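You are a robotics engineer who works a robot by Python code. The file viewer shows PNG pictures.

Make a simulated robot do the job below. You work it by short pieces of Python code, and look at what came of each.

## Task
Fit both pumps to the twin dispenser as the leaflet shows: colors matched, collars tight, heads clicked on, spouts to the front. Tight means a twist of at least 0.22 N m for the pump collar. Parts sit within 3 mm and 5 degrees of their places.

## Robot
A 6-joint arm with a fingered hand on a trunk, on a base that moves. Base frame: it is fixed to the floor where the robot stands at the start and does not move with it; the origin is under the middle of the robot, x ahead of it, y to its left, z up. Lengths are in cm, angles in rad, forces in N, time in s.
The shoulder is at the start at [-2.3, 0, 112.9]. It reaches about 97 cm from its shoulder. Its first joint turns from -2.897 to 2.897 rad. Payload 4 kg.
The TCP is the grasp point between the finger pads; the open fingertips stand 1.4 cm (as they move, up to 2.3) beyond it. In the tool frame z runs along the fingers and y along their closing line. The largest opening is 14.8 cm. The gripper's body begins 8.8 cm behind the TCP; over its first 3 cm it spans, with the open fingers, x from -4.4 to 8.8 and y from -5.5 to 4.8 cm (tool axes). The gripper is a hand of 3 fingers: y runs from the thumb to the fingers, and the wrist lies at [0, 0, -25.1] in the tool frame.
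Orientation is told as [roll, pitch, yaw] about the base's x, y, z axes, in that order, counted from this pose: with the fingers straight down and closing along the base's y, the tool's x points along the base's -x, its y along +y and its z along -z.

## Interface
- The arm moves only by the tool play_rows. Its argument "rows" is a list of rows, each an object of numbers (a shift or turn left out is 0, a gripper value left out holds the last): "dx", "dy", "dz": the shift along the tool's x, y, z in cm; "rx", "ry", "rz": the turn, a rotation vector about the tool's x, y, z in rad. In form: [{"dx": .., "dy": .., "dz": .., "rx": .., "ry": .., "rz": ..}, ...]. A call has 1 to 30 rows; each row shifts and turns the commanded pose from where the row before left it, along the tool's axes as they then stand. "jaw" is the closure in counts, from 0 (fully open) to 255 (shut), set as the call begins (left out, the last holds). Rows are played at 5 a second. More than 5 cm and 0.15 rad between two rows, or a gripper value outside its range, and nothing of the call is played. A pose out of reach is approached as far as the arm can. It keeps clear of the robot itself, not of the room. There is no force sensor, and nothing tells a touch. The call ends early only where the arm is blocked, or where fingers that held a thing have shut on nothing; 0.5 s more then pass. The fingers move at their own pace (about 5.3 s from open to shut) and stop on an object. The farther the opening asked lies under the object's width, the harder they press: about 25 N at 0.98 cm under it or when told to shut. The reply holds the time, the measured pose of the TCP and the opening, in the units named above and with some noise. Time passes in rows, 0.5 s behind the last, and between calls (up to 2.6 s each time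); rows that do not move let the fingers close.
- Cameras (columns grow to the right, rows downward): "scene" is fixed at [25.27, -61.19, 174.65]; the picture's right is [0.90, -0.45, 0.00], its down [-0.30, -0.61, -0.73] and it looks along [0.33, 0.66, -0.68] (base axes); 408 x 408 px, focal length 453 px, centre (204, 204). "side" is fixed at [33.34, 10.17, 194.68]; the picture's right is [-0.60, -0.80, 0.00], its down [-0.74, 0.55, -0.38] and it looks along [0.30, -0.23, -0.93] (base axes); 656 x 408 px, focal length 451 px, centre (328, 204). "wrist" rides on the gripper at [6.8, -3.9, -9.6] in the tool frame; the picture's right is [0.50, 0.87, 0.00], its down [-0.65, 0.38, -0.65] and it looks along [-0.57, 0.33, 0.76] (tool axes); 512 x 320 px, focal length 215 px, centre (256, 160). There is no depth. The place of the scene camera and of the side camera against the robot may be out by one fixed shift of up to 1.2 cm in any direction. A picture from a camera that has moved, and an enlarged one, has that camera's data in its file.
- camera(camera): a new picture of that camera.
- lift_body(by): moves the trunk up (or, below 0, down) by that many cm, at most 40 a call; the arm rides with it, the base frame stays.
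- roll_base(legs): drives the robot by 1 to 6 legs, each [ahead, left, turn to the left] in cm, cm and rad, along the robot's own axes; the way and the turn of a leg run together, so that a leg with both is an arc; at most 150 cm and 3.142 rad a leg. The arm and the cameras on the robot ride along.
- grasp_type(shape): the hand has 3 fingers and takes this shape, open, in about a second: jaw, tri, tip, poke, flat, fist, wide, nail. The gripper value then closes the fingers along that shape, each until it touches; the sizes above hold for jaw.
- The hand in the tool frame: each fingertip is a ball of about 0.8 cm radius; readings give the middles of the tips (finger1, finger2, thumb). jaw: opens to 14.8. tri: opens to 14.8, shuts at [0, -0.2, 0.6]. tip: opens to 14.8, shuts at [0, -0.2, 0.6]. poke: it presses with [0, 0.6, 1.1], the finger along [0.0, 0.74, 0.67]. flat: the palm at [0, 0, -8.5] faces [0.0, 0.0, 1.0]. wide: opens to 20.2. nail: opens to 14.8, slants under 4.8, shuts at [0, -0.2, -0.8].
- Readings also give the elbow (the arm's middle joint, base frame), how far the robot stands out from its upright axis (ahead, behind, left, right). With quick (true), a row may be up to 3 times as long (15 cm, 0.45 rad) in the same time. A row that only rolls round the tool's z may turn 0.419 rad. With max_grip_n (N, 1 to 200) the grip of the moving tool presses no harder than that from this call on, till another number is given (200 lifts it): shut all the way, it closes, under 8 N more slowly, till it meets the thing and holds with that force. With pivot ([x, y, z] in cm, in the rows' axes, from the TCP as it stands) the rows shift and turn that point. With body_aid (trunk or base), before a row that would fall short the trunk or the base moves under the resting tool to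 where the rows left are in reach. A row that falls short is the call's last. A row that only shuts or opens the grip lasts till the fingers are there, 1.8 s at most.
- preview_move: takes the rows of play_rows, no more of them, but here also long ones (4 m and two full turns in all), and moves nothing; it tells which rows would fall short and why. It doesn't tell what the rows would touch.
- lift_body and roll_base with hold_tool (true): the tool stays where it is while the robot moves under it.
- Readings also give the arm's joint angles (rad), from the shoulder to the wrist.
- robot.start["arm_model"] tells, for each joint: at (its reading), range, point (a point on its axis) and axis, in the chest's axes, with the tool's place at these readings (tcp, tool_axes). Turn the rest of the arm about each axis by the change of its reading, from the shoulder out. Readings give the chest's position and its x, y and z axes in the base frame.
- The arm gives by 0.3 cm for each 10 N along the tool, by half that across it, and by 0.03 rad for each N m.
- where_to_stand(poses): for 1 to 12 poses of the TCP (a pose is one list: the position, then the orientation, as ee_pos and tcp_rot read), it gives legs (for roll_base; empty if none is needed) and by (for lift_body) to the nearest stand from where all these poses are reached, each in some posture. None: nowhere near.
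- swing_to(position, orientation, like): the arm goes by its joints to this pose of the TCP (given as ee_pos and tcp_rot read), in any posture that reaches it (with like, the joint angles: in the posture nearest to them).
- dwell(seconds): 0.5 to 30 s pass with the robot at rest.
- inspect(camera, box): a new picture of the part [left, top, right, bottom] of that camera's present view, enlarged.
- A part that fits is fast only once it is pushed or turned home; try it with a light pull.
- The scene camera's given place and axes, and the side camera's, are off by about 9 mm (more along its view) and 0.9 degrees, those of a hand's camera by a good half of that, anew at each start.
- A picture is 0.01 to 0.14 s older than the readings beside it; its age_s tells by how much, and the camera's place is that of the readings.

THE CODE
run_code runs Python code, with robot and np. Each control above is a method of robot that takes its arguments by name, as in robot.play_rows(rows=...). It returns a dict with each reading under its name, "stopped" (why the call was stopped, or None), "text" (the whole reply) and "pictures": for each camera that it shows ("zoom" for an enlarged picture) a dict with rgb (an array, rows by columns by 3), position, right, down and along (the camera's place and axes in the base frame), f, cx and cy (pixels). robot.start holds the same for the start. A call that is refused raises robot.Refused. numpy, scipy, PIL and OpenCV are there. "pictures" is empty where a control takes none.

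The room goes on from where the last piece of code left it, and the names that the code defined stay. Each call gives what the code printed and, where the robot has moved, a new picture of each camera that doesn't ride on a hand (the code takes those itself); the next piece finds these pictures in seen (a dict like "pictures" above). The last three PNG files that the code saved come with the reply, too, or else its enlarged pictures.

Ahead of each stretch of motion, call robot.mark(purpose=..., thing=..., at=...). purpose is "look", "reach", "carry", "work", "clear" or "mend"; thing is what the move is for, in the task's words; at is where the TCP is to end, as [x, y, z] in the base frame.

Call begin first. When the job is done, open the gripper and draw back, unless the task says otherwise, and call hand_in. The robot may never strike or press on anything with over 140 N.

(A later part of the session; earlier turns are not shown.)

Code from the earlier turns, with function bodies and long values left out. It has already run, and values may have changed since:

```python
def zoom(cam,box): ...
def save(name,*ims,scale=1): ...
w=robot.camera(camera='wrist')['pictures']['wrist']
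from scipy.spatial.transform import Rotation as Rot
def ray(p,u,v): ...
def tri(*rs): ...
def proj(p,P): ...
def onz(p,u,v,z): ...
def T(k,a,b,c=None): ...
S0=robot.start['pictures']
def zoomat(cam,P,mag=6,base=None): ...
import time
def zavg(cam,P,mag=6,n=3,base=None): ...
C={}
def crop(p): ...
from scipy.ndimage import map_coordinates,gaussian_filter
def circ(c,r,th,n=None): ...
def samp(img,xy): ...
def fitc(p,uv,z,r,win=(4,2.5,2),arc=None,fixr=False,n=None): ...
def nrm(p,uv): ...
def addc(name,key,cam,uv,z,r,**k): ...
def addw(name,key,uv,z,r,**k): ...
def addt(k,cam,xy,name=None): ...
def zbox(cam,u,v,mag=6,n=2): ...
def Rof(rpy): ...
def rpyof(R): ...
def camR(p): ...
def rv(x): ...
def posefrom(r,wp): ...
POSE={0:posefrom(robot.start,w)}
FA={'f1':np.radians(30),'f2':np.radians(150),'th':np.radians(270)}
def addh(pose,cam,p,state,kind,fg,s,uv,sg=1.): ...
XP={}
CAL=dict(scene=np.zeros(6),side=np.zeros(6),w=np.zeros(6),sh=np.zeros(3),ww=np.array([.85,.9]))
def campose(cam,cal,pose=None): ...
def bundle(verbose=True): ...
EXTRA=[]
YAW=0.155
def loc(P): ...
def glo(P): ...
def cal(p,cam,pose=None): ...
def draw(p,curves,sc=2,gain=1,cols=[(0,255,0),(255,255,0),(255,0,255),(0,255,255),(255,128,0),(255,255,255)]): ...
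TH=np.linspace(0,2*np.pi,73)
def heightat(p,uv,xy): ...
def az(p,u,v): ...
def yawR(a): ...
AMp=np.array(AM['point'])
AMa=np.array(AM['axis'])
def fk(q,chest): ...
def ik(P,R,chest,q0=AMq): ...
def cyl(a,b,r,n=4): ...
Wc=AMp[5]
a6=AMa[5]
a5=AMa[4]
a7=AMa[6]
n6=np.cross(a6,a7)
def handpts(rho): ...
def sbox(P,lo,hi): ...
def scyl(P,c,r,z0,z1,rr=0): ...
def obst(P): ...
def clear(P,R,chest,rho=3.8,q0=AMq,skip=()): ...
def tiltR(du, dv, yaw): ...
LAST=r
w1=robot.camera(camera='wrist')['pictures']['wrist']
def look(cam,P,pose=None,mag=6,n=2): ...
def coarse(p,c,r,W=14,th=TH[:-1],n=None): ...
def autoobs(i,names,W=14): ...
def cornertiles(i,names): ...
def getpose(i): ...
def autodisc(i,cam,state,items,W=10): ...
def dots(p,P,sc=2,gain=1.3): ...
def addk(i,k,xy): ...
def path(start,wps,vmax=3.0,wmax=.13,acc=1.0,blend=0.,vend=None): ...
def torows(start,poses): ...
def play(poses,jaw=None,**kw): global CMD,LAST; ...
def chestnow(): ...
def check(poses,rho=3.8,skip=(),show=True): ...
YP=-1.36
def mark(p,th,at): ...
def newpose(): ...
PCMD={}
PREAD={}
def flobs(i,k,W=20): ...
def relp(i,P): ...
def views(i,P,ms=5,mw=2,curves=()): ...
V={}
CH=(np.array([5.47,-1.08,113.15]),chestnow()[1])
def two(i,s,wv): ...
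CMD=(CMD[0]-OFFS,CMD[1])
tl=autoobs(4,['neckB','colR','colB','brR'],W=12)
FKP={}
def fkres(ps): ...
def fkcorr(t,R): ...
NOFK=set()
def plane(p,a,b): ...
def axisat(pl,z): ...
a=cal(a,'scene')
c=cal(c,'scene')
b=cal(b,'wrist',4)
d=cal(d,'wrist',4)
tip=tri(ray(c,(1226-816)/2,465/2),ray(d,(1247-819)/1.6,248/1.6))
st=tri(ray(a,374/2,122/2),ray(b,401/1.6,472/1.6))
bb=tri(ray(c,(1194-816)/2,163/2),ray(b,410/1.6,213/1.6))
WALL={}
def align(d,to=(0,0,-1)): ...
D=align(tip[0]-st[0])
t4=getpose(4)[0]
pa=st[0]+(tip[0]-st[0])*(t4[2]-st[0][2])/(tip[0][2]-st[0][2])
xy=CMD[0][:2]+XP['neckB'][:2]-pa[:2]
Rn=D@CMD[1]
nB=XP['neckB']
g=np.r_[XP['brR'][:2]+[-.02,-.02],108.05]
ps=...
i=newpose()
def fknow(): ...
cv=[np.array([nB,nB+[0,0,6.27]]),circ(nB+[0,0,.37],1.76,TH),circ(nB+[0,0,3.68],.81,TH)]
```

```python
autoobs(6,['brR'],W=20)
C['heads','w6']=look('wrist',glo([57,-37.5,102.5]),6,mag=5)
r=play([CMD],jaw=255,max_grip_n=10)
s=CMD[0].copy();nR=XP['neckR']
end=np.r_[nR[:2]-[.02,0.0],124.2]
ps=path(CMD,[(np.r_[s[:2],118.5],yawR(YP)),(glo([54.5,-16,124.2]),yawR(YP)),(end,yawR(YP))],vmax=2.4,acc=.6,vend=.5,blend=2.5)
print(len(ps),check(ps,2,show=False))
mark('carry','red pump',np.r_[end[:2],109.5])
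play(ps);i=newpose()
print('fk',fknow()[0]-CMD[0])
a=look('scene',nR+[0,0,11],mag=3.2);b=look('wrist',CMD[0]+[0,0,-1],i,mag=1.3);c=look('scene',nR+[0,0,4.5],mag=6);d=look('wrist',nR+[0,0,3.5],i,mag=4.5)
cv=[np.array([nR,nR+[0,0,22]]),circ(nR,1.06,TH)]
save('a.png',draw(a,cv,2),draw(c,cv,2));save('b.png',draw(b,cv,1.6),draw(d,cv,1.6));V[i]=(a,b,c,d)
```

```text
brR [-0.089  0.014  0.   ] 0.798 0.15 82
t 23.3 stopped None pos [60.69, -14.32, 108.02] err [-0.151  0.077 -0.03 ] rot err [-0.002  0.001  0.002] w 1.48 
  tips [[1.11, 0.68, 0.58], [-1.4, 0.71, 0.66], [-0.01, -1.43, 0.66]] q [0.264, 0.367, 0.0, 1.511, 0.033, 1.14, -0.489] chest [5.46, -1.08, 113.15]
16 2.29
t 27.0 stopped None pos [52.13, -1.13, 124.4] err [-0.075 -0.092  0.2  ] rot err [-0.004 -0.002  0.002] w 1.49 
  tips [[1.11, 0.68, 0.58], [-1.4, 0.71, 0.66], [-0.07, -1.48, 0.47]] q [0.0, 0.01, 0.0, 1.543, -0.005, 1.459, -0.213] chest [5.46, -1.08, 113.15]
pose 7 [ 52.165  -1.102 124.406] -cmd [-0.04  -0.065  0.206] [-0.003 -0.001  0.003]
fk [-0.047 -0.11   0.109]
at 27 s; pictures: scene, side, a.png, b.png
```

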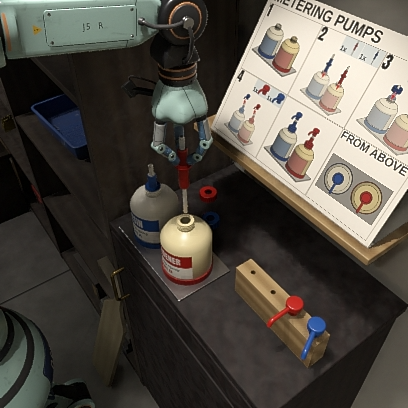

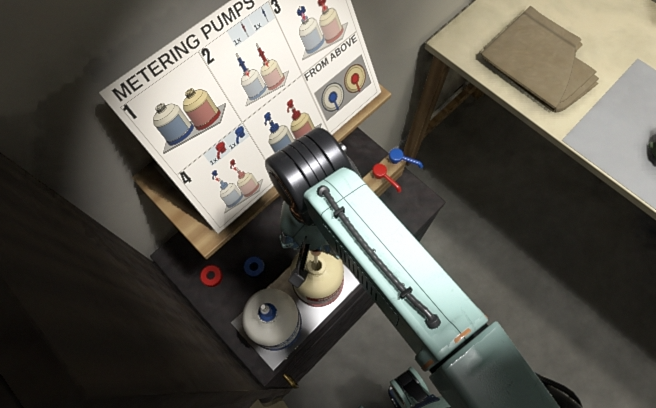

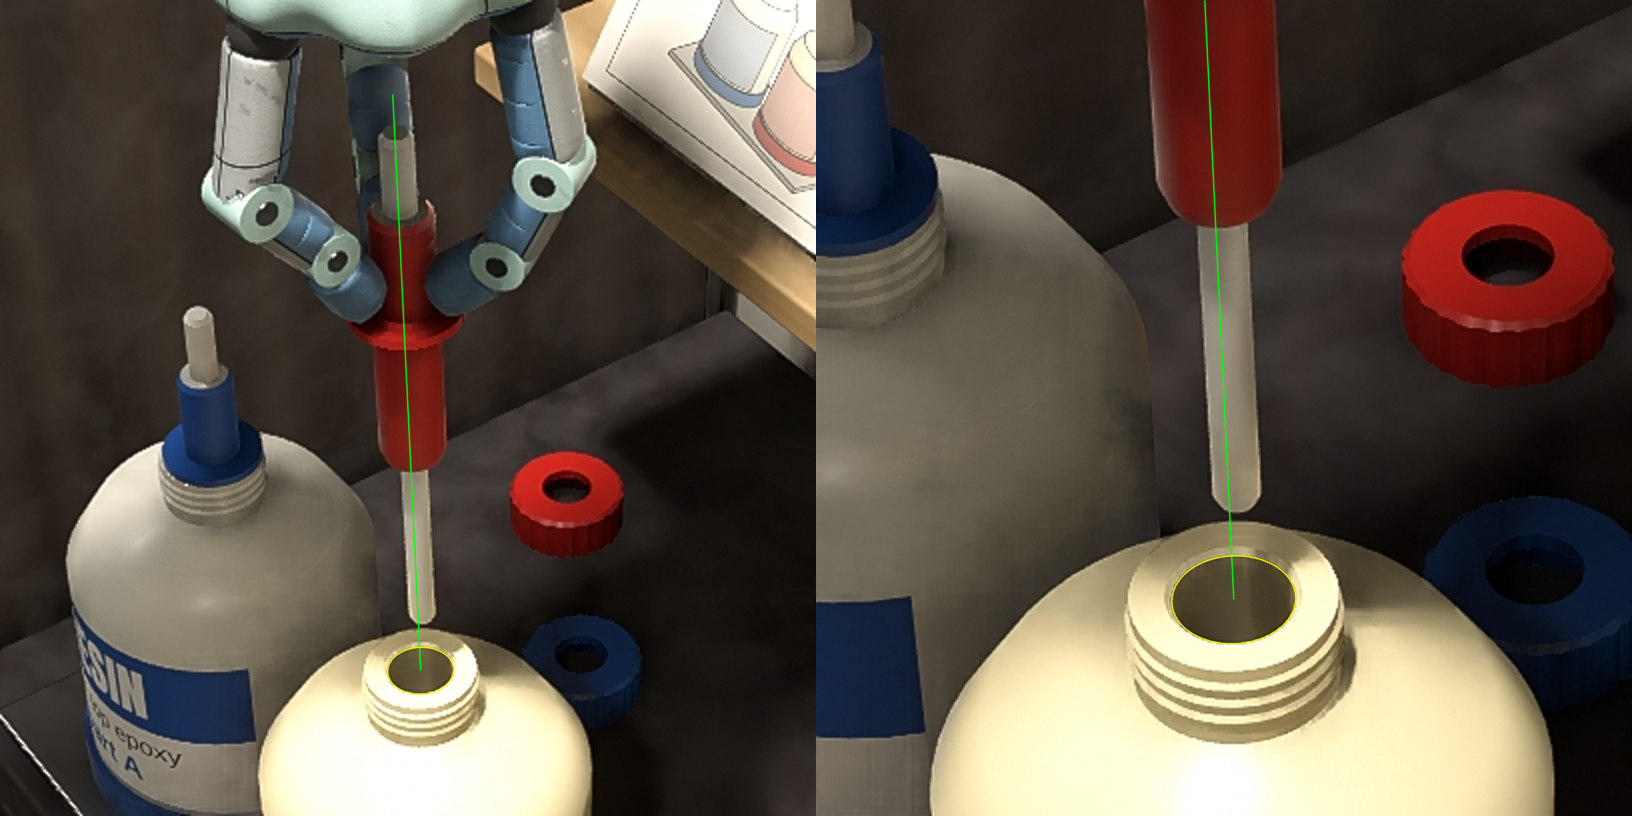

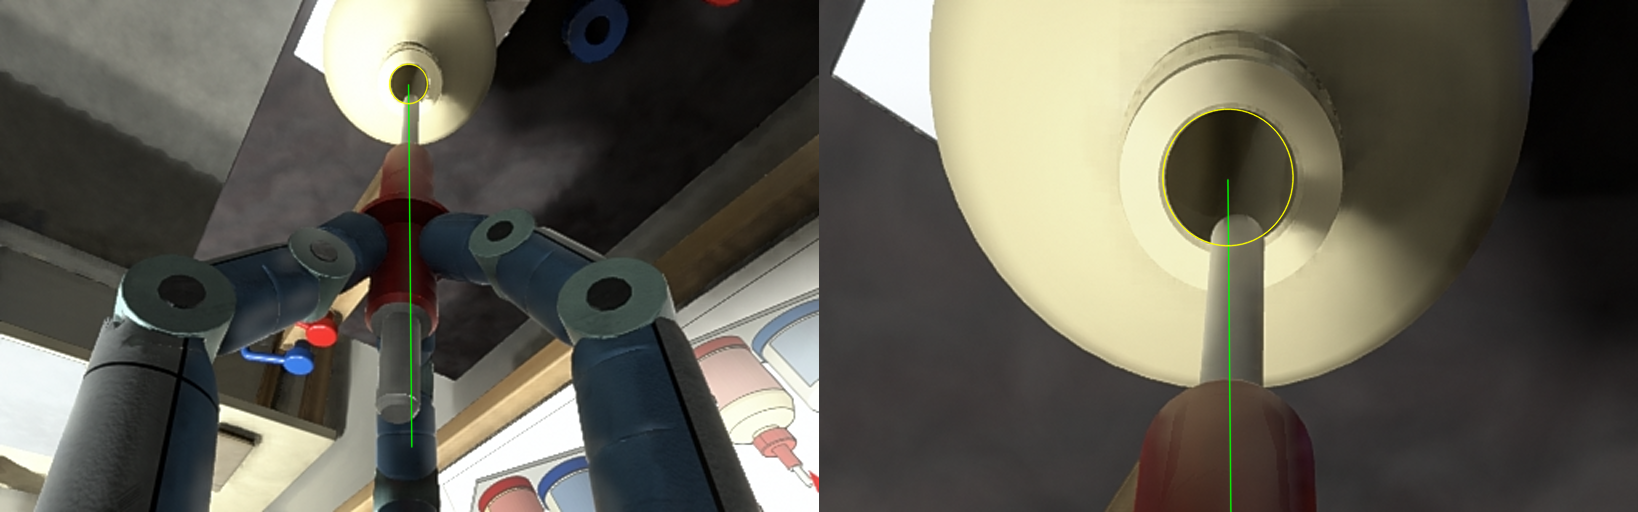

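```python
tl=autoobs(7,['neckR','colB'],W=12);bundle(False)
a,b,c,d=V[7];a=cal(a,'scene');c=cal(c,'scene');b=cal(b,'wrist',7);d=cal(d,'wrist',7)
tip=tri(ray(c,(1236.5-816)/2,496/2),ray(d,(1237-819)/1.6,238/1.6));st=tri(ray(a,396/2,133/2),ray(b,398/1.6,411/1.6));bb=tri(ray(c,(1219-816)/2,190/2),ray(d,(1228-819)/1.6,447/1.6))
for x in(tip,bb,st): print(x,x[0]-XP['neckR'],x[0]-getpose(7)[0])
pts=np.array([tip[0],bb[0],st[0]]);t4=getpose(7)[0];co=np.polyfit(pts[:,2]-t4[2],pts[:,:2],1);print(co)
D=align(-np.r_[co[0],1]);xy=CMD[0][:2]+XP['neckR'][:2]-co[1]+[0.03,0];print(xy)
assert np.abs(co[0]).max()<.04 and np.linalg.norm(xy-CMD[0][:2])<.4
Rn=D@CMD[1]
ps=path(CMD,[(np.r_[xy,121],Rn),(np.r_[xy,109.42],Rn)],vmax=1.4,acc=.5,vend=.25,blend=1)
mark('carry','red pump',ps[-1][0]);print(check(ps[-1:],2))
play(ps);i=newpose();NOFK.add(i)
nR=XP['neckR']
views(i,nR+[0,0,2],curves=[np.array([nR,nR+[0,0,6.27]]),circ(nR+[0,0,.37],1.76,TH),circ(nR+[0,0,3.68],.81,TH)]);
```

```text
neckR [0.043 0.034 0.   ] 1.077 0.1 105
colB [0.062 0.091 0.   ] 1.024 0.1 120
cost 27.83048819594517 299 144
scene [ 0.826  0.01  -0.62  -0.008  0.003  0.011] +- [0.329 0.315 0.383] 
side [-0.428  0.23  -0.182 -0.001 -0.002 -0.01 ] +- [0.328 0.312 0.386] 
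w [ 0.218 -0.087  0.2   -0.004 -0.001  0.006] +- [0.015 0.021 0.063] 
sh [ 0.178 -0.059 -0.658] +- [0.326 0.31  0.385] 
ww [0.853 0.919] +- [0.02  0.019] 
fk [-0.028  0.089  0.125  0.    -0.001 -0.001] +- [0.024 0.041 0.044] 
(array([ 52.35 ,  -1.053, 109.732]), [0.0, 0.0]) [ 0.127 -0.023  2.431] [  0.212   0.074 -14.619]
(array([ 52.251,  -1.173, 116.674]), [0.0, 0.0]) [ 0.028 -0.143  9.374] [ 0.114 -0.046 -7.676]
(array([ 52.111,  -1.385, 128.307]), [0.0, 0.0]) [-0.112 -0.355 21.007] [-0.026 -0.258  3.957]
[[-0.013 -0.018]
 [52.159 -1.313]]
[52.299 -0.755]
0 [ 51.555  -8.819 109.42 ] [(('fing', 'pumpR'), 0.02), (('fing', 'botR'), 0.58)] [-0.02  0.1   0.    1.86 -0.02  1.06 -0.18] 
0.02
t 29.9 stopped None pos [52.28, -0.73, 109.53] err [-0.019  0.025  0.11 ] rot err [-0.001 -0.006  0.004] w 1.47 
  tips [[1.11, 0.68, 0.58], [-1.4, 0.71, 0.66], [-0.07, -1.48, 0.47]] q [-0.019, 0.099, 0.0, 1.864, -0.024, 1.058, -0.183] chest [5.49, -1.06, 113.4]
pose 8 [ 52.217  -0.707 109.553] -cmd [-0.082  0.048  0.133] [-0.    -0.005  0.004]
at 30 s; pictures: scene, side, a.png
```

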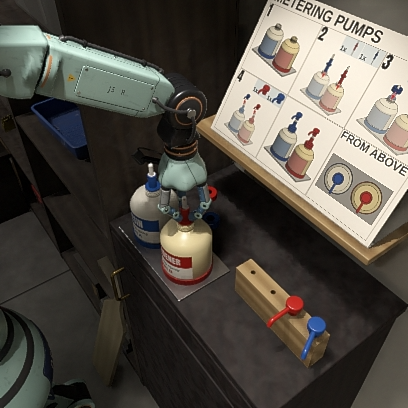

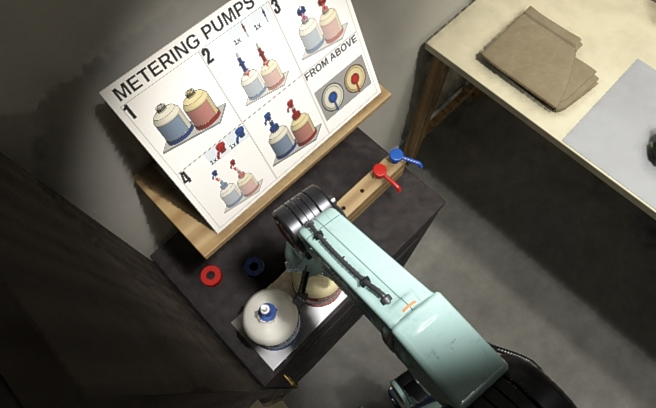

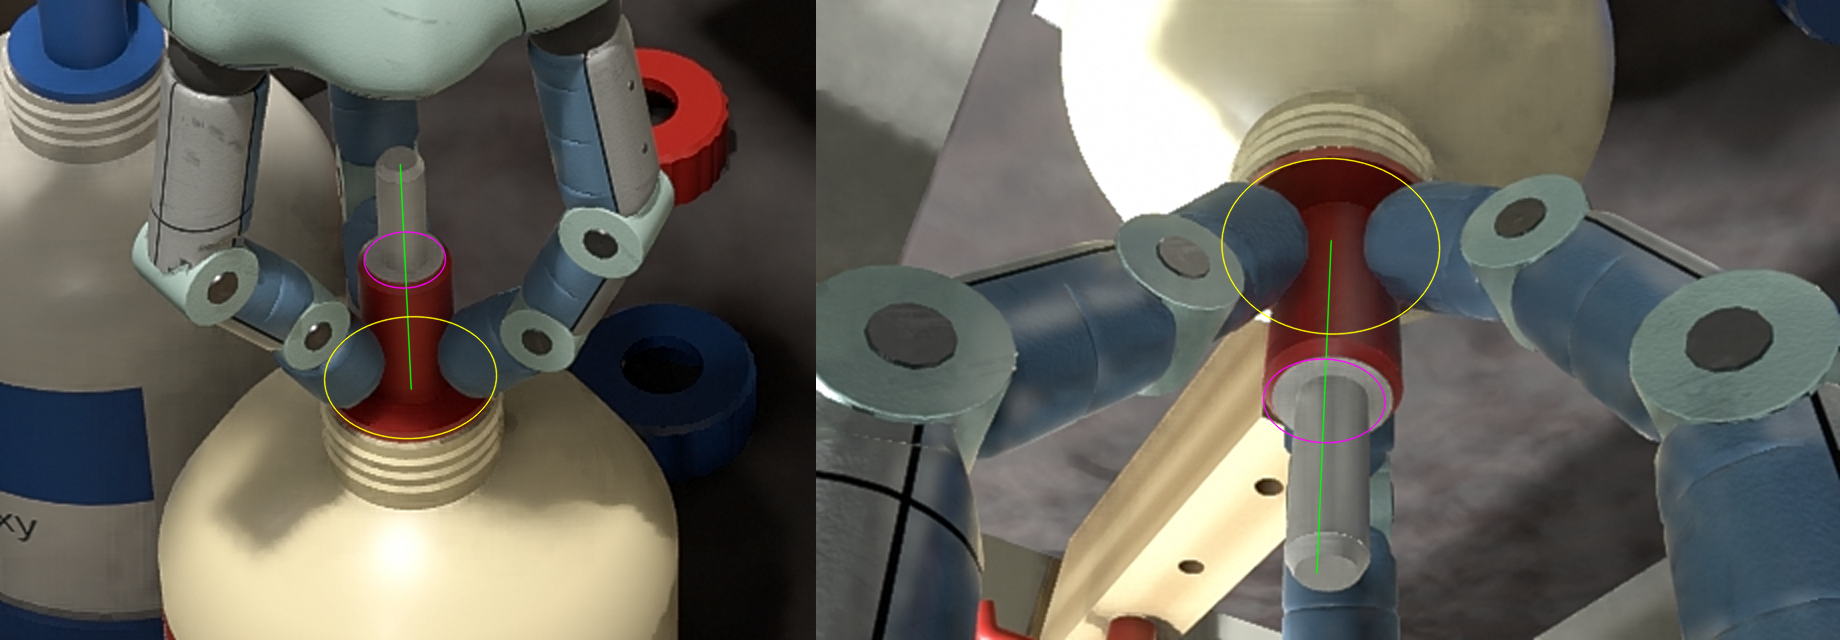

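```python
WALL['w8']=(zbox('wrist',440,45,3.5,n=4),8)
ws=[look('scene',glo([52,15.6,125]),mag=2.6,n=5),look('scene',glo([68,15.6,105]),mag=3,n=5),look('side',glo([62,15.6,125]),mag=2,n=5),look('side',glo([62,15.6,102]),mag=3,n=5)]
U,Zz=np.meshgrid(np.arange(40,86,.12),np.arange(145,88,-.12))
def rect(p,v):
    P=np.stack([U,U*0+v,Zz],-1)@rv([0,0,YAW]).T;xy=proj(p,P);a=samp(p['rgb'].astype(float),xy);h,wd=p['rgb'].shape[:2]
    ok=(xy[...,0]>0)&(xy[...,0]<wd)&(xy[...,1]>0)&(xy[...,1]<h)&((P-p['position'])@p['along']>0);return a*ok[...,None],ok
def enh(a,ok):
    g=a.mean(-1);m=np.median(g[ok]) if ok.any() else 1;return np.repeat(np.clip((g/m-1)*300+128,0,255)[...,None],3,-1)
al_=ws+[cal(w1,'wrist',1)]+[cal(p,'wrist',i) for k,(p,i) in WALL.items() if k in('w4','w5')]+[cal(w,'wrist',0)]
ims=[enh(*rect(p,15.6)) for p in al_]
save('a.png',np.vstack([np.hstack(ims[:4]),np.hstack(ims[4:])]))
t8,R8=getpose(8);Wp=t8-25.1*R8[:,2];q=np.array(LAST['joint angles']);fr=fk(q,CH)[2];ax6=fr[4][1]@AMa[5]
cv=[circ(Wp+ax6*s,r_,TH,ax6) for s,r_ in[(-3.2,3.65),(3.2,3.65),(-4.15,.6),(3.65,2.)]]
save('b.png',draw(look('scene',Wp,mag=3.6),cv,2,1.6),draw(look('side',Wp,mag=3.6),cv,2,1.6)[:,248:1064])
nB=XP['neckB'];cv=[circ(nB+[0,0,z],r_,TH) for z,r_ in[(-2.2,3.3),(-3.2,4.6),(-5.2,5.5),(-13,5.8)]]
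save('c.png',draw(look('scene',nB-[0,0,6],mag=4),cv,2,1.2),draw(look('side',nB-[0,0,6],mag=4),cv,2,1.2)[:,248:1064])
```

```text
at 30 s; pictures: a.png, b.png, c.png
```

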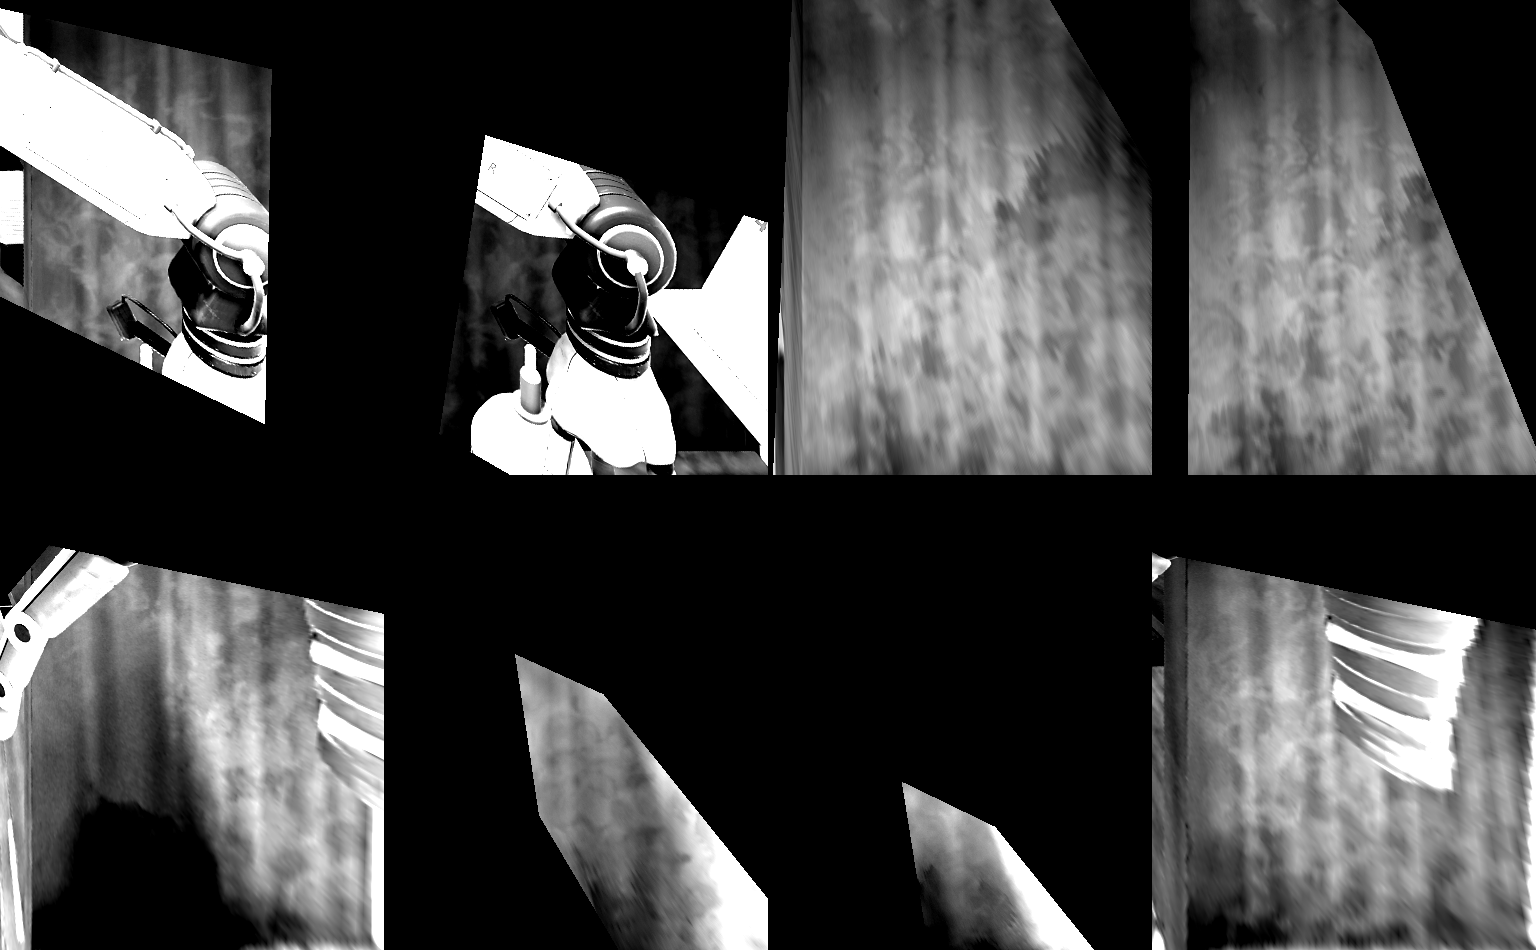

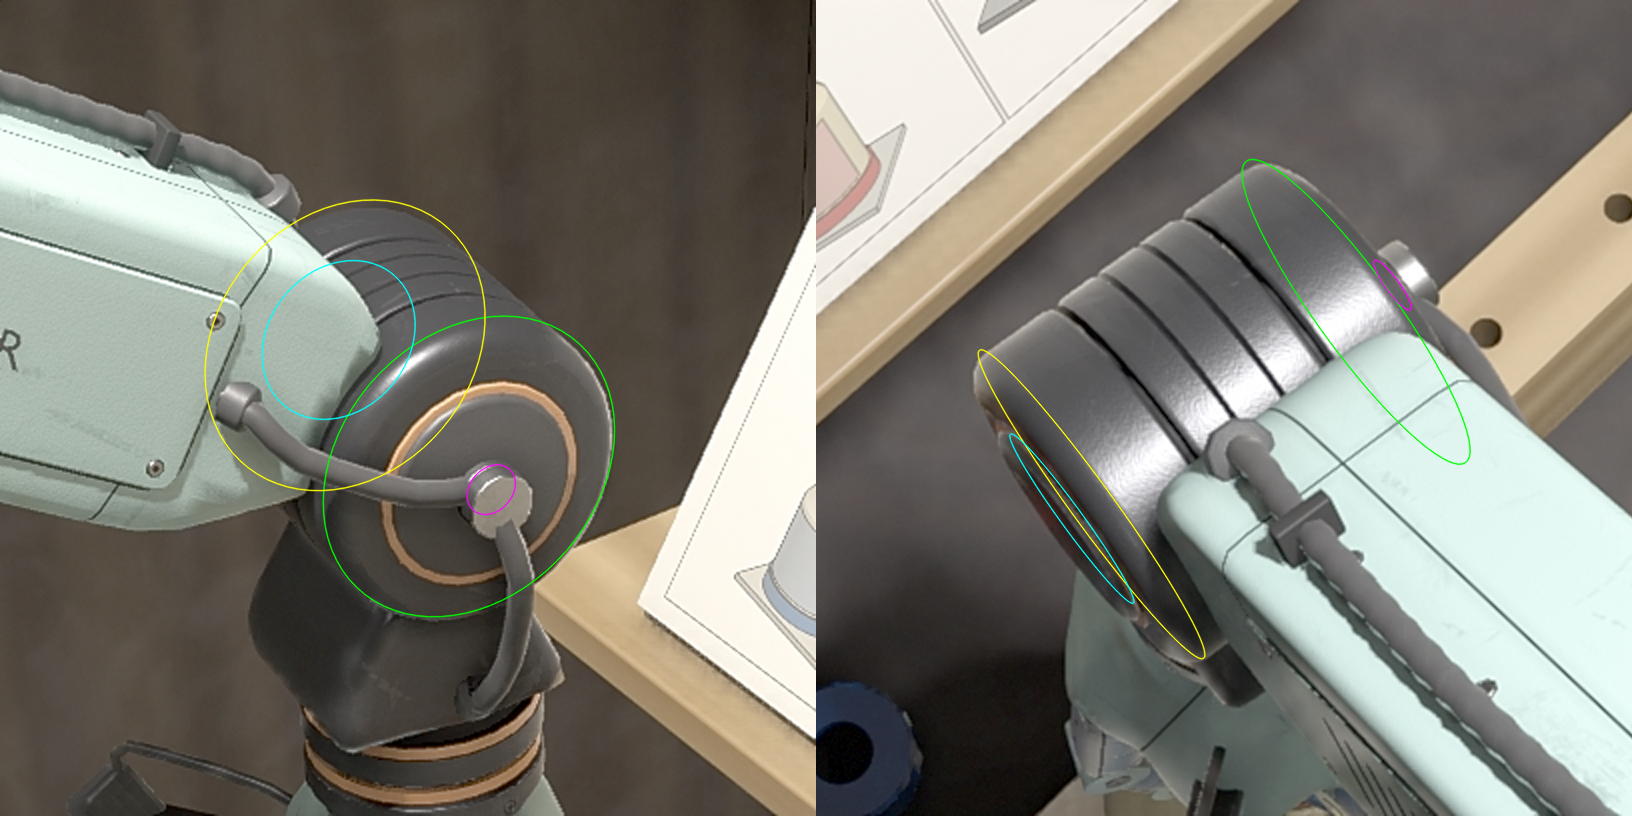

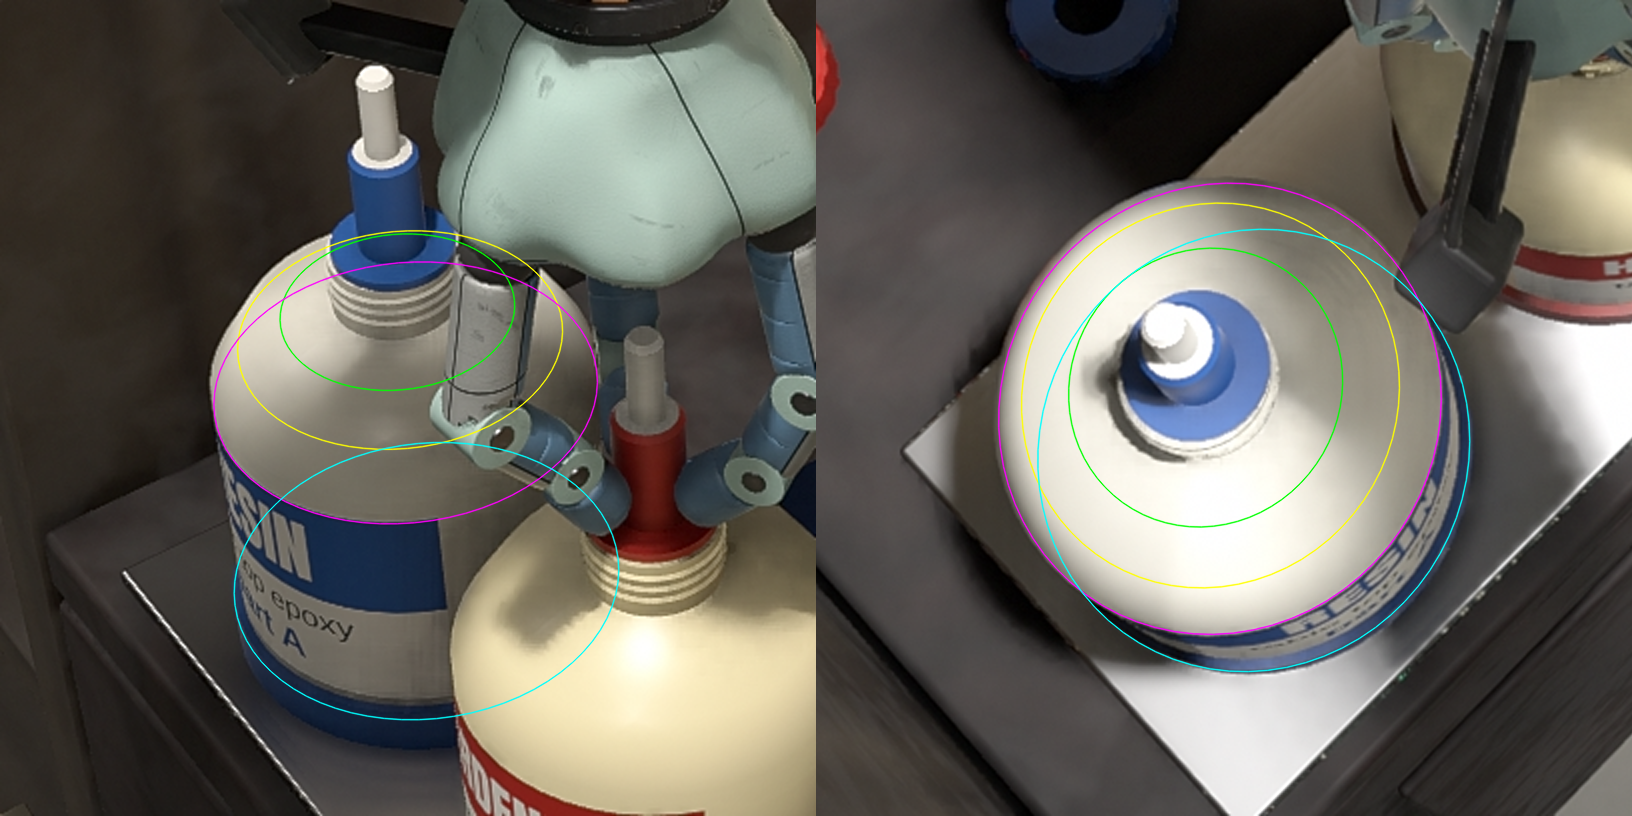

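```python
def hp(a,ok):
    g=np.log(a.mean(-1)+3);return gaussian_filter(g,2.5)-gaussian_filter(g,9)
from scipy.ndimage import binary_erosion
def sweep(p1,p2,reg):
    out=[]
    for v in np.arange(14.6,16.8,.1):
        a,o1=rect(p1,v);b,o2=rect(p2,v);m=binary_erosion(o1&o2,iterations=22)&(U>reg[0])&(U<reg[1])&(Zz>reg[2])&(Zz<reg[3])
        out.append((round(float(np.corrcoef(hp(a,o1)[m],hp(b,o2)[m])[0,1]),2),round(v,1),int(m.sum())))
    return sorted(out)[::-1][:3]
print(sweep(al_[2],al_[5],(55,80,95,125)));print(sweep(al_[2],al_[4],(62,73,105,128)));print(sweep(al_[4],al_[5],(64,73,105,128)))
print(sweep(al_[2],cal(S0['scene'],'scene'),(55,68,105,130)));print(sweep(al_[5],cal(S0['scene'],'scene'),(55,68,103,130)))
LK={'wrist':(4,np.vstack([cyl(Wc-3.25*a6,Wc+3.25*a6,3.6,7),cyl(Wc-3.65*a6,Wc+3.65*a6,3.25,2),cyl(Wc-3.95*a6,Wc+3.95*a6,2.,2)])),
    'stub':(4,np.vstack([cyl(Wc-4.75*a6,Wc-3.9*a6,.75,2),cyl(Wc-4.3*a6,Wc-4.2*a6-3*a5,.33,5),cyl(Wc-4.2*a6-3*a5,Wc-3*a6-6.5*a5,.33,5)])),
    'fore':(4,cyl(Wc-4*a5,Wc-30*a5,3.6,14)),
    'l6':(5,np.array([Wc+s*a7+x*a6+y*n6 for s in np.linspace(2,7.3,6) for x in np.linspace(-2.9,2.9,5) for y in np.linspace(-2.9,2.9,5)])),
    'cable':(5,np.vstack([cyl(Wc-4.3*a6,Wc-4.3*a6+3*a7,.33,5),cyl(Wc-4.3*a6+3*a7,Wc-3.2*a6+6*a7,.33,5)]))}
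from functools import lru_cache
_h=handpts(3)
@lru_cache(None)
def handpts(rho):
    out={'hand':_h['hand']}
    er=np.array([np.cos(-np.pi/6),np.sin(-np.pi/6),0]);et=np.cross([0,0,1],er)
    out['cam']=np.array([er*r+et*s+[0,0,z] for r,z in[(5,-10),(6,-10),(7,-10),(8.6,-8.8),(9.3,-9.8),(9.9,-10.8),(8.4,-12.8),(6,-12.8)] for s in(-1.1,0,1.1)])
    A=np.interp(rho,[1.5,2.6,4.5,8.2],[3.2,4.2,5.65,7.8]);B=np.interp(rho,[1.5,2.6,4.5,8.2],[5,5.5,6.25,6.7]);f=[]
    for a in FA.values():
        e=np.array([np.cos(a),np.sin(a),0]);kb=e*B+[0,0,-4.2];ka=e*A+[0,0,-1]
        f+=[cyl(e*3.2+[0,0,-8.5],kb,1.1),cyl(kb,ka,1.05,4),cyl(ka,e*rho+[0,0,.6],.85,3)]
    out['fing']=np.vstack(f)
    return out
def obst(P):
    P=P@rv([0,0,YAW]);L=loc(XP['ledFL']);o={}
    o['ledge']=sbox(P,[L[0]-.07,-45,L[2]-1.6],[85,L[1]+.07,L[2]+.1])
    o['leaf']=sbox(P,[65.2,-41,118],[85,1.2,120]) 
    o['cab']=sbox(P,[42.4,CABV,0],[85,90,200])
    for k in 'BR':
        c=loc(XP['neck'+k]);o['bot'+k]=np.minimum(scyl(P,c,5.6,90,c[2]-1.8,3),scyl(P,c,2.3,100,c[2]+.7));o['pump'+k]=np.minimum(scyl(P,c,1,100,c[2]+3.7),scyl(P,c,.55,100,c[2]+6.3))
    return o
CABV=15.6
cB=XP['colB']*[1,1,0]+[0,0,94.1]
for camaz in(45,60,75,90,105):
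    for du in(-4.2,-4.6,-5):
        print(camaz,du,clear(cB,tiltR(du,0,YP+np.radians(camaz-123.2)),CH,3.8)[0][:4])
```

```text
[(0.45, np.float64(14.9), 17810), (0.42, np.float64(14.8), 17629), (0.41, np.float64(15.0), 17979)]
[(0.82, np.float64(15.0), 17664), (0.81, np.float64(14.9), 17664), (0.63, np.float64(15.1), 17664)]
[(0.28, np.float64(14.7), 3695), (0.25, np.float64(14.8), 3816), (0.15, np.float64(14.9), 3936)]
[(0.88, np.float64(15.0), 22572), (0.8, np.float64(14.9), 22572), (0.66, np.float64(15.1), 22572)]
[(0.4, np.float64(14.8), 8348), (0.36, np.float64(15.1), 8153), (0.34, np.float64(14.9), 8299)]
45 -4.2 [(('wrist', 'ledge'), 0.48), (('l6', 'ledge'), 0.79), (('wrist', 'leaf'), 1.78), (('fing', 'botR'), 1.86)]
45 -4.6 [(('wrist', 'ledge'), 0.87), (('l6', 'ledge'), 1.11), (('fing', 'botR'), 1.8), (('wrist', 'leaf'), 2.17)]
45 -5 [(('wrist', 'ledge'), 1.27), (('l6', 'ledge'), 1.46), (('fing', 'botR'), 1.75), (('hand', 'botB'), 2.35)]
60 -4.2 [(('wrist', 'ledge'), 0.48), (('l6', 'ledge'), 0.79), (('wrist', 'leaf'), 1.77), (('fing', 'botB'), 2.05)]
60 -4.6 [(('wrist', 'ledge'), 0.87), (('l6', 'ledge'), 1.11), (('fing', 'botB'), 1.99), (('wrist', 'leaf'), 2.16)]
60 -5 [(('wrist', 'ledge'), 1.27), (('l6', 'ledge'), 1.45), (('fing', 'botB'), 1.94), (('hand', 'botB'), 2.18)]
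75 -4.2 [(('wrist', 'ledge'), 0.47), (('l6', 'ledge'), 0.78), (('fing', 'botB'), 0.9), (('wrist', 'leaf'), 1.77)]
75 -4.6 [(('fing', 'botB'), 0.85), (('wrist', 'ledge'), 0.87), (('l6', 'ledge'), 1.11), (('hand', 'botB'), 1.83)]
75 -5 [(('fing', 'botB'), 0.79), (('wrist', 'ledge'), 1.27), (('l6', 'ledge'), 1.45), (('hand', 'botB'), 1.7)]
90 -4.2 [(('fing', 'botB'), 0.27), (('wrist', 'ledge'), 0.47), (('l6', 'ledge'), 0.78), (('hand', 'botB'), 1.7)]
90 -4.6 [(('fing', 'botB'), 0.21), (('wrist', 'ledge'), 0.87), (('l6', 'ledge'), 1.11), (('hand', 'botB'), 1.58)]
90 -5 [(('fing', 'botB'), 0.16), (('wrist', 'ledge'), 1.26), (('l6', 'ledge'), 1.45), (('hand', 'botB'), 1.46)]
105 -4.2 [(('fing', 'botB'), 0.3), (('wrist', 'ledge'), 0.47), (('l6', 'ledge'), 0.78), (('hand', 'botB'), 1.75)]
105 -4.6 [(('fing', 'botB'), 0.25), (('wrist', 'ledge'), 0.87), (('l6', 'ledge'), 1.11), (('hand', 'botB'), 1.63)]
105 -5 [(('fing', 'botB'), 0.2), (('wrist', 'ledge'), 1.26), (('l6', 'ledge'), 1.45), (('hand', 'botB'), 1.52)]
at 30 s; pictures: none, as the robot has not moved
```

```python
CABV=14.9
def LP(u,v,z,du,dv,camaz): return (glo([u,v,z]),tiltR(du,dv,YP+np.radians(camaz-123.2)))
SHO=CH[0]+CH[1]@AMp[1]
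def fastgeo(P,R,rho):
    W=P-25.07*R[:,2];d=W-SHO;L=np.linalg.norm(d);d/=L;l1,l2=37.63,34.78
    x=(l1**2-l2**2+L*L)/(2*L);h=np.sqrt(max(l1*l1-x*x,0));up=CH[1][:,2]-d*(d@CH[1][:,2]);up/=np.linalg.norm(up);E=SHO+x*d+h*up
    f=(W-E)/l2;lat=np.cross(up,d);f=rv(lat*.109)@f;b6=np.cross(f,R[:,2]);b6/=np.linalg.norm(b6)
    M4=np.stack([f,b6,np.cross(f,b6)],1)@np.linalg.inv(np.stack([a5,a6,np.cross(a5,a6)],1));M5=np.stack([R[:,2],b6,np.cross(R[:,2],b6)],1)@np.linalg.inv(np.stack([a7,a6,np.cross(a7,a6)],1))
    G={k:W+(pts-Wc)@(M4 if i==4 else M5).T for k,(i,pts) in LK.items()};G.update({k:P+pts@R.T for k,pts in handpts(rho).items()});return G
def fclear(P,R,rho,extra=None):
    G=fastgeo(P,R,rho)
    if extra is not None: G['held']=P+extra@R.T
    A=np.vstack(list(G.values()));return min(d.min() for d in obst(A).values())
e=LP(63.85,-1.04,94.15,-4.5,0,60);print(fclear(*e,3.8),clear(*e,CH,3.8)[0][:2])
from scipy.optimize import minimize
def optpath(start,x0,end,rho,kw,extra=None,iters=500,cap=1.6,seed=0,pre=[],skip=(0,0)):
    x0=np.array(x0,float);sc=np.array([.6,.6,.8,.8,.6,6.]);rng=np.random.default_rng(seed)
    def mk(x,**k): return path(start,pre+[LP(*r) for r in x]+end,**{**kw,**k})
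    def cost(x):
        ps=mk(x,vmax=1.,wmax=kw.get('wmax',.13)/kw.get('vmax',3.),acc=1,vend=1);ps=ps[skip[0]:len(ps)-skip[1]];c=np.array([fclear(*p,rho,extra) for p in ps])
        Wp=np.array([start[0]-25*start[1][:,2]]+[p[0]-25*p[1][:,2] for p in ps]);Pp=np.array([start[0]]+[p[0] for p in ps])
        return (np.maximum(cap-c,0)**2).sum()+.06*np.linalg.norm(np.diff(Pp,axis=0),axis=1).sum()+.05*np.linalg.norm(np.diff(Wp,axis=0),axis=1).sum()+.03*len(ps)
    best=cost(x0);x=x0
    for it in range(iters):
        y=x+rng.normal(size=x.shape)*sc*(rng.random(x.shape)<.3)*rng.choice([1,.4]);c=cost(y)
        if c<best: best,x=c,y
    print(best,x.round(1));return x,mk(x)
t=time.time()
KW=dict(vmax=1.8,wmax=.13,acc=.5,vend=.4,blend=2.5)
preB=LP(63.55,-1.04,96.3,-4.5,0,60)
xB,ps=optpath(CMD,[(56,-2.5,109.5,-1,0,110),(60,-2,103,-3,0,80)],[preB],3.8,KW,iters=350)
print(time.time()-t);check(ps,3.8)
```

```text
0.7696528839167271 [(('wrist', 'ledge'), 0.78), (('l6', 'ledge'), 1.02)]
4.704738146766563 [[ 55.4  -3.9 112.1  -3.2  -3.5 100.2]
 [ 62.   -8.2 103.2  -7.   -0.1  70.3]]
25.377747297286987
0 [ 51.824  -8.476 109.605] [(('fing', 'botR'), 1.51), (('fing', 'pumpR'), 1.79)] [-0.02  0.1   0.    1.86 -0.01  1.06 -0.16] 
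1 [ 52.362  -7.789 109.974] [(('fing', 'botR'), 1.44), (('fing', 'pumpR'), 1.51)] [-0.02  0.1   0.    1.85  0.02  1.06 -0.12] 
2 [ 53.169  -6.758 110.528] [(('fing', 'pumpR'), 1.67), (('fing', 'botR'), 1.74)] [-0.03  0.1   0.    1.84  0.07  1.05 -0.05] 
3 [ 54.138  -5.536 111.178] [(('fing', 'pumpR'), 2.09), (('fing', 'botR'), 2.24)] [-0.03  0.1   0.    1.83  0.12  1.03  0.03] 
4 [ 55.101  -4.731 111.394] [(('fing', 'botR'), 2.65), (('fing', 'pumpR'), 2.78)] [-0.04  0.1   0.    1.82  0.15  1.    0.11] 
5 [ 56.059  -4.517 110.995] [(('fing', 'ledge'), 2.78), (('fing', 'botR'), 2.8)] [-0.04  0.1   0.    1.83  0.17  0.96  0.19] 
6 [ 57.01   -4.897 109.978] [(('fing', 'ledge'), 1.96), (('fing', 'botR'), 2.92)] [-0.04  0.12  0.    1.84  0.17  0.9   0.25] 
7 [ 57.958  -5.523 108.706] [(('fing', 'ledge'), 1.99), (('fing', 'botR'), 2.79)] [-0.03  0.15  0.    1.85  0.16  0.84  0.33] 
8 [ 58.906  -6.149 107.433] [(('fing', 'botR'), 1.98), (('fing', 'ledge'), 2.07)] [-0.03  0.17  0.    1.85  0.15  0.79  0.4 ] 
9 [ 59.855  -6.775 106.161] [(('fing', 'botR'), 1.62), (('hand', 'ledge'), 1.9)] [-0.03  0.2   0.    1.86  0.13  0.73  0.48] 
10 [ 60.796  -7.382 104.89 ] [(('fing', 'botR'), 1.61), (('hand', 'ledge'), 1.7)] [-0.03  0.23  0.    1.86  0.1   0.68  0.57] 
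11 [ 61.575  -7.561 103.642] [(('hand', 'ledge'), 1.62), (('cam', 'ledge'), 1.89)] [-0.04  0.26  0.    1.86  0.08  0.64  0.66] 
12 [ 62.135  -7.155 102.427] [(('cam', 'ledge'), 1.53), (('hand', 'ledge'), 1.67)] [-0.05  0.29  0.    1.85  0.05  0.61  0.75] 
13 [ 62.475  -6.167 101.243] [(('fing', 'botR'), 1.93), (('cam', 'ledge'), 2.03)] [-0.08  0.31  0.    1.84  0.02  0.61  0.83] 
14 [ 62.729  -4.952 100.073] [(('fing', 'botR'), 1.44), (('fing', 'botB'), 1.46)] [-0.11  0.34  0.    1.83 -0.    0.61  0.9 ] 
15 [62.984 -3.738 98.902] [(('fing', 'botB'), 1.18), (('fing', 'botR'), 1.37)] [-0.13  0.37  0.    1.81 -0.02  0.61  0.97] 
16 [63.21  -2.659 97.861] [(('fing', 'botB'), 1.24), (('hand', 'ledge'), 1.31)] [-0.15  0.4   0.    1.8  -0.03  0.61  1.03] 
17 [63.38  -1.849 97.081] [(('l6', 'ledge'), 1.27), (('fing', 'botB'), 1.42)] [-0.17  0.42  0.    1.79 -0.04  0.61  1.07] 
18 [63.493 -1.31  96.56 ] [(('l6', 'ledge'), 1.05), (('fing', 'botB'), 1.6)] [-0.18  0.44  0.    1.78 -0.05  0.62  1.1 ] 
19 [63.55 -1.04 96.3 ] [(('l6', 'ledge'), 0.93), (('fing', 'botB'), 1.7)] [-0.19  0.45  0.    1.77 -0.05  0.62  1.11]
at 30 s; pictures: none, as the robot has not moved
```

```python
preB=LP(63.6,-1.04,96.2,-4.6,0,60)
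ps=path(CMD,[LP(55.3,-6.3,110.8,-2.6,0,92),LP(61.6,-6.2,103.5,-6.8,0,76),preB],**KW);check(ps,3.8)
print(robot.preview_move(rows=torows(CMD,ps))['text'])
```

```text
0 [ 51.795  -8.658 109.508] [(('fing', 'botR'), 1.47), (('fing', 'pumpR'), 1.8)] [-0.02  0.1   0.    1.86 -0.02  1.05 -0.15] 
1 [ 52.275  -8.335 109.685] [(('fing', 'botR'), 1.26), (('fing', 'pumpR'), 1.44)] [-0.03  0.11  0.    1.85 -0.01  1.05 -0.07] 
2 [ 52.994  -7.851 109.95 ] [(('fing', 'botR'), 1.09), (('fing', 'pumpR'), 1.14)] [-0.03  0.1   0.    1.85 -0.    1.03  0.03] 
3 [ 53.858  -7.27  110.269] [(('fing', 'botR'), 1.25), (('fing', 'pumpR'), 1.33)] [-0.05  0.1   0.    1.84  0.    1.01  0.17] 
4 [ 54.756  -6.754 110.395] [(('fing', 'botR'), 1.56), (('fing', 'pumpR'), 1.98)] [-0.06  0.11  0.    1.83  0.    0.99  0.3 ] 
5 [ 55.753  -6.423 109.973] [(('fing', 'botR'), 1.72), (('fing', 'pumpR'), 2.73)] [-0.07  0.12  0.    1.83  0.01  0.95  0.4 ] 
6 [ 56.85   -6.278 108.998] [(('fing', 'botR'), 2.19), (('fing', 'ledge'), 2.61)] [-0.07  0.14  0.    1.84  0.01  0.89  0.47] 
7 [ 58.013  -6.257 107.657] [(('fing', 'botR'), 1.63), (('fing', 'ledge'), 2.48)] [-0.07  0.16  0.    1.85  0.02  0.82  0.51] 
8 [ 59.177  -6.238 106.308] [(('fing', 'botR'), 1.41), (('hand', 'ledge'), 2.27)] [-0.07  0.19  0.    1.86  0.02  0.76  0.56] 
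9 [ 60.318  -6.191 104.957] [(('fing', 'botR'), 1.88), (('hand', 'ledge'), 1.96)] [-0.07  0.22  0.    1.86  0.02  0.69  0.61] 
10 [ 61.245  -5.87  103.586] [(('hand', 'ledge'), 1.83), (('fing', 'botB'), 1.91)] [-0.08  0.25  0.    1.86  0.01  0.64  0.68] 
11 [ 61.913  -5.222 102.192] [(('fing', 'botB'), 1.34), (('hand', 'ledge'), 1.95)] [-0.1   0.29  0.    1.86  0.    0.62  0.76] 
12 [ 62.346  -4.274 100.776] [(('fing', 'botB'), 0.72), (('fing', 'botR'), 1.61)] [-0.12  0.32  0.    1.84 -0.02  0.61  0.85] 
13 [62.735 -3.271 99.356] [(('fing', 'botB'), 0.62), (('fing', 'botR'), 1.42)] [-0.14  0.36  0.    1.82 -0.03  0.61  0.94] 
14 [63.081 -2.378 98.093] [(('fing', 'botB'), 0.92), (('hand', 'ledge'), 1.45)] [-0.16  0.39  0.    1.81 -0.04  0.61  1.01] 
15 [63.341 -1.709 97.147] [(('fing', 'botB'), 1.28), (('l6', 'ledge'), 1.34)] [-0.17  0.42  0.    1.79 -0.05  0.61  1.06] 
16 [63.514 -1.263 96.516] [(('l6', 'ledge'), 1.1), (('fing', 'botB'), 1.58)] [-0.18  0.44  0.    1.78 -0.05  0.61  1.1 ] 
17 [63.6  -1.04 96.2 ] [(('l6', 'ledge'), 0.99), (('fing', 'botB'), 1.74)] [-0.19  0.45  0.    1.77 -0.05  0.61  1.11] 
every row is in reach
fingertips at the last pose, as now bent (base frame): [[64.2, 9.0, 95.8], [62.5, 7.3, 95.4], [62.1, 10.0, 95.5]]
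at 30 s; pictures: scene, side
```

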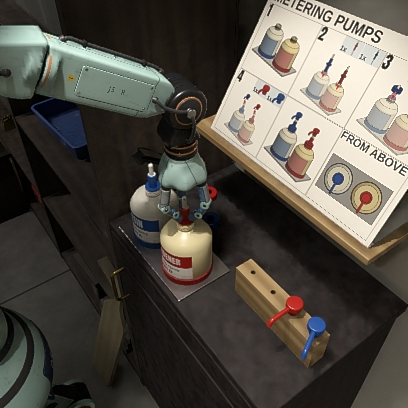

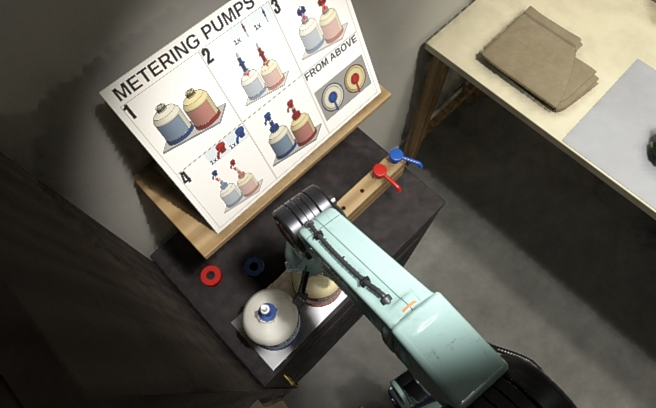

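```python
ps=path(CMD,[LP(55.3,-6.2,111,-2.6,0,92),LP(62,-6.6,103.3,-7,0,71),preB],**KW);wc=check(ps,3.8,show=False);print(wc);assert wc>.8
mark('clear','red pump',CMD[0])
play([CMD],jaw=152);assert LAST['gripper_width']>5.5
mark('reach','blue collar',XP['colB'])
play(ps);i=newpose();print(fknow()[0]-CMD[0])
tl=autoobs(i,['colB'],W=20)
cB=XP['colB'];t_,R_=getpose(i)
print('tips',[loc(t_+R_@x) for x in LAST['fingertips']])
views(i,cB,mw=1.5,curves=[circ(cB,1.01,TH),circ(cB-[0,0,1.8],2.3,TH)]);
save('b.png',draw(look('side',t_-25*R_[:,2],mag=3),[],2))
```

```text
0.94
t 31.1 stopped None pos [52.22, -0.68, 109.45] err [-0.079  0.075  0.03 ] rot err [-0.001 -0.005  0.004] w 5.96 
  tips [[3.21, 1.98, 0.58], [-3.29, 1.89, 0.62], [0.04, -3.81, 0.67]] q [-0.019, 0.099, 0.0, 1.866, -0.024, 1.054, -0.183] chest [5.52, -1.05, 113.39]
t 35.3 stopped None pos [62.99, 8.69, 96.24] err [-0.008 -0.101  0.04 ] rot err [ 0.002 -0.002 -0.004] w 5.99 
  tips [[3.21, 1.98, 0.58], [-3.29, 1.89, 0.62], [0.04, -3.81, 0.67]] q [-0.182, 0.443, 0.0, 1.777, -0.045, 0.609, 1.108] chest [5.52, -1.04, 113.39]
pose 9 [62.935  8.634 96.229] -cmd [-0.063 -0.157  0.029] [ 0.003 -0.002 -0.004]
[-0.041 -0.123  0.055]
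colB [0.001 0.009 0.   ] 1.024 0.1 120
tips [array([67.325, -1.311, 96.358]), array([61.743, -4.457, 95.257]), array([61.813,  2.145, 95.234])]
at 35 s; pictures: scene, side, a.png, b.png
```

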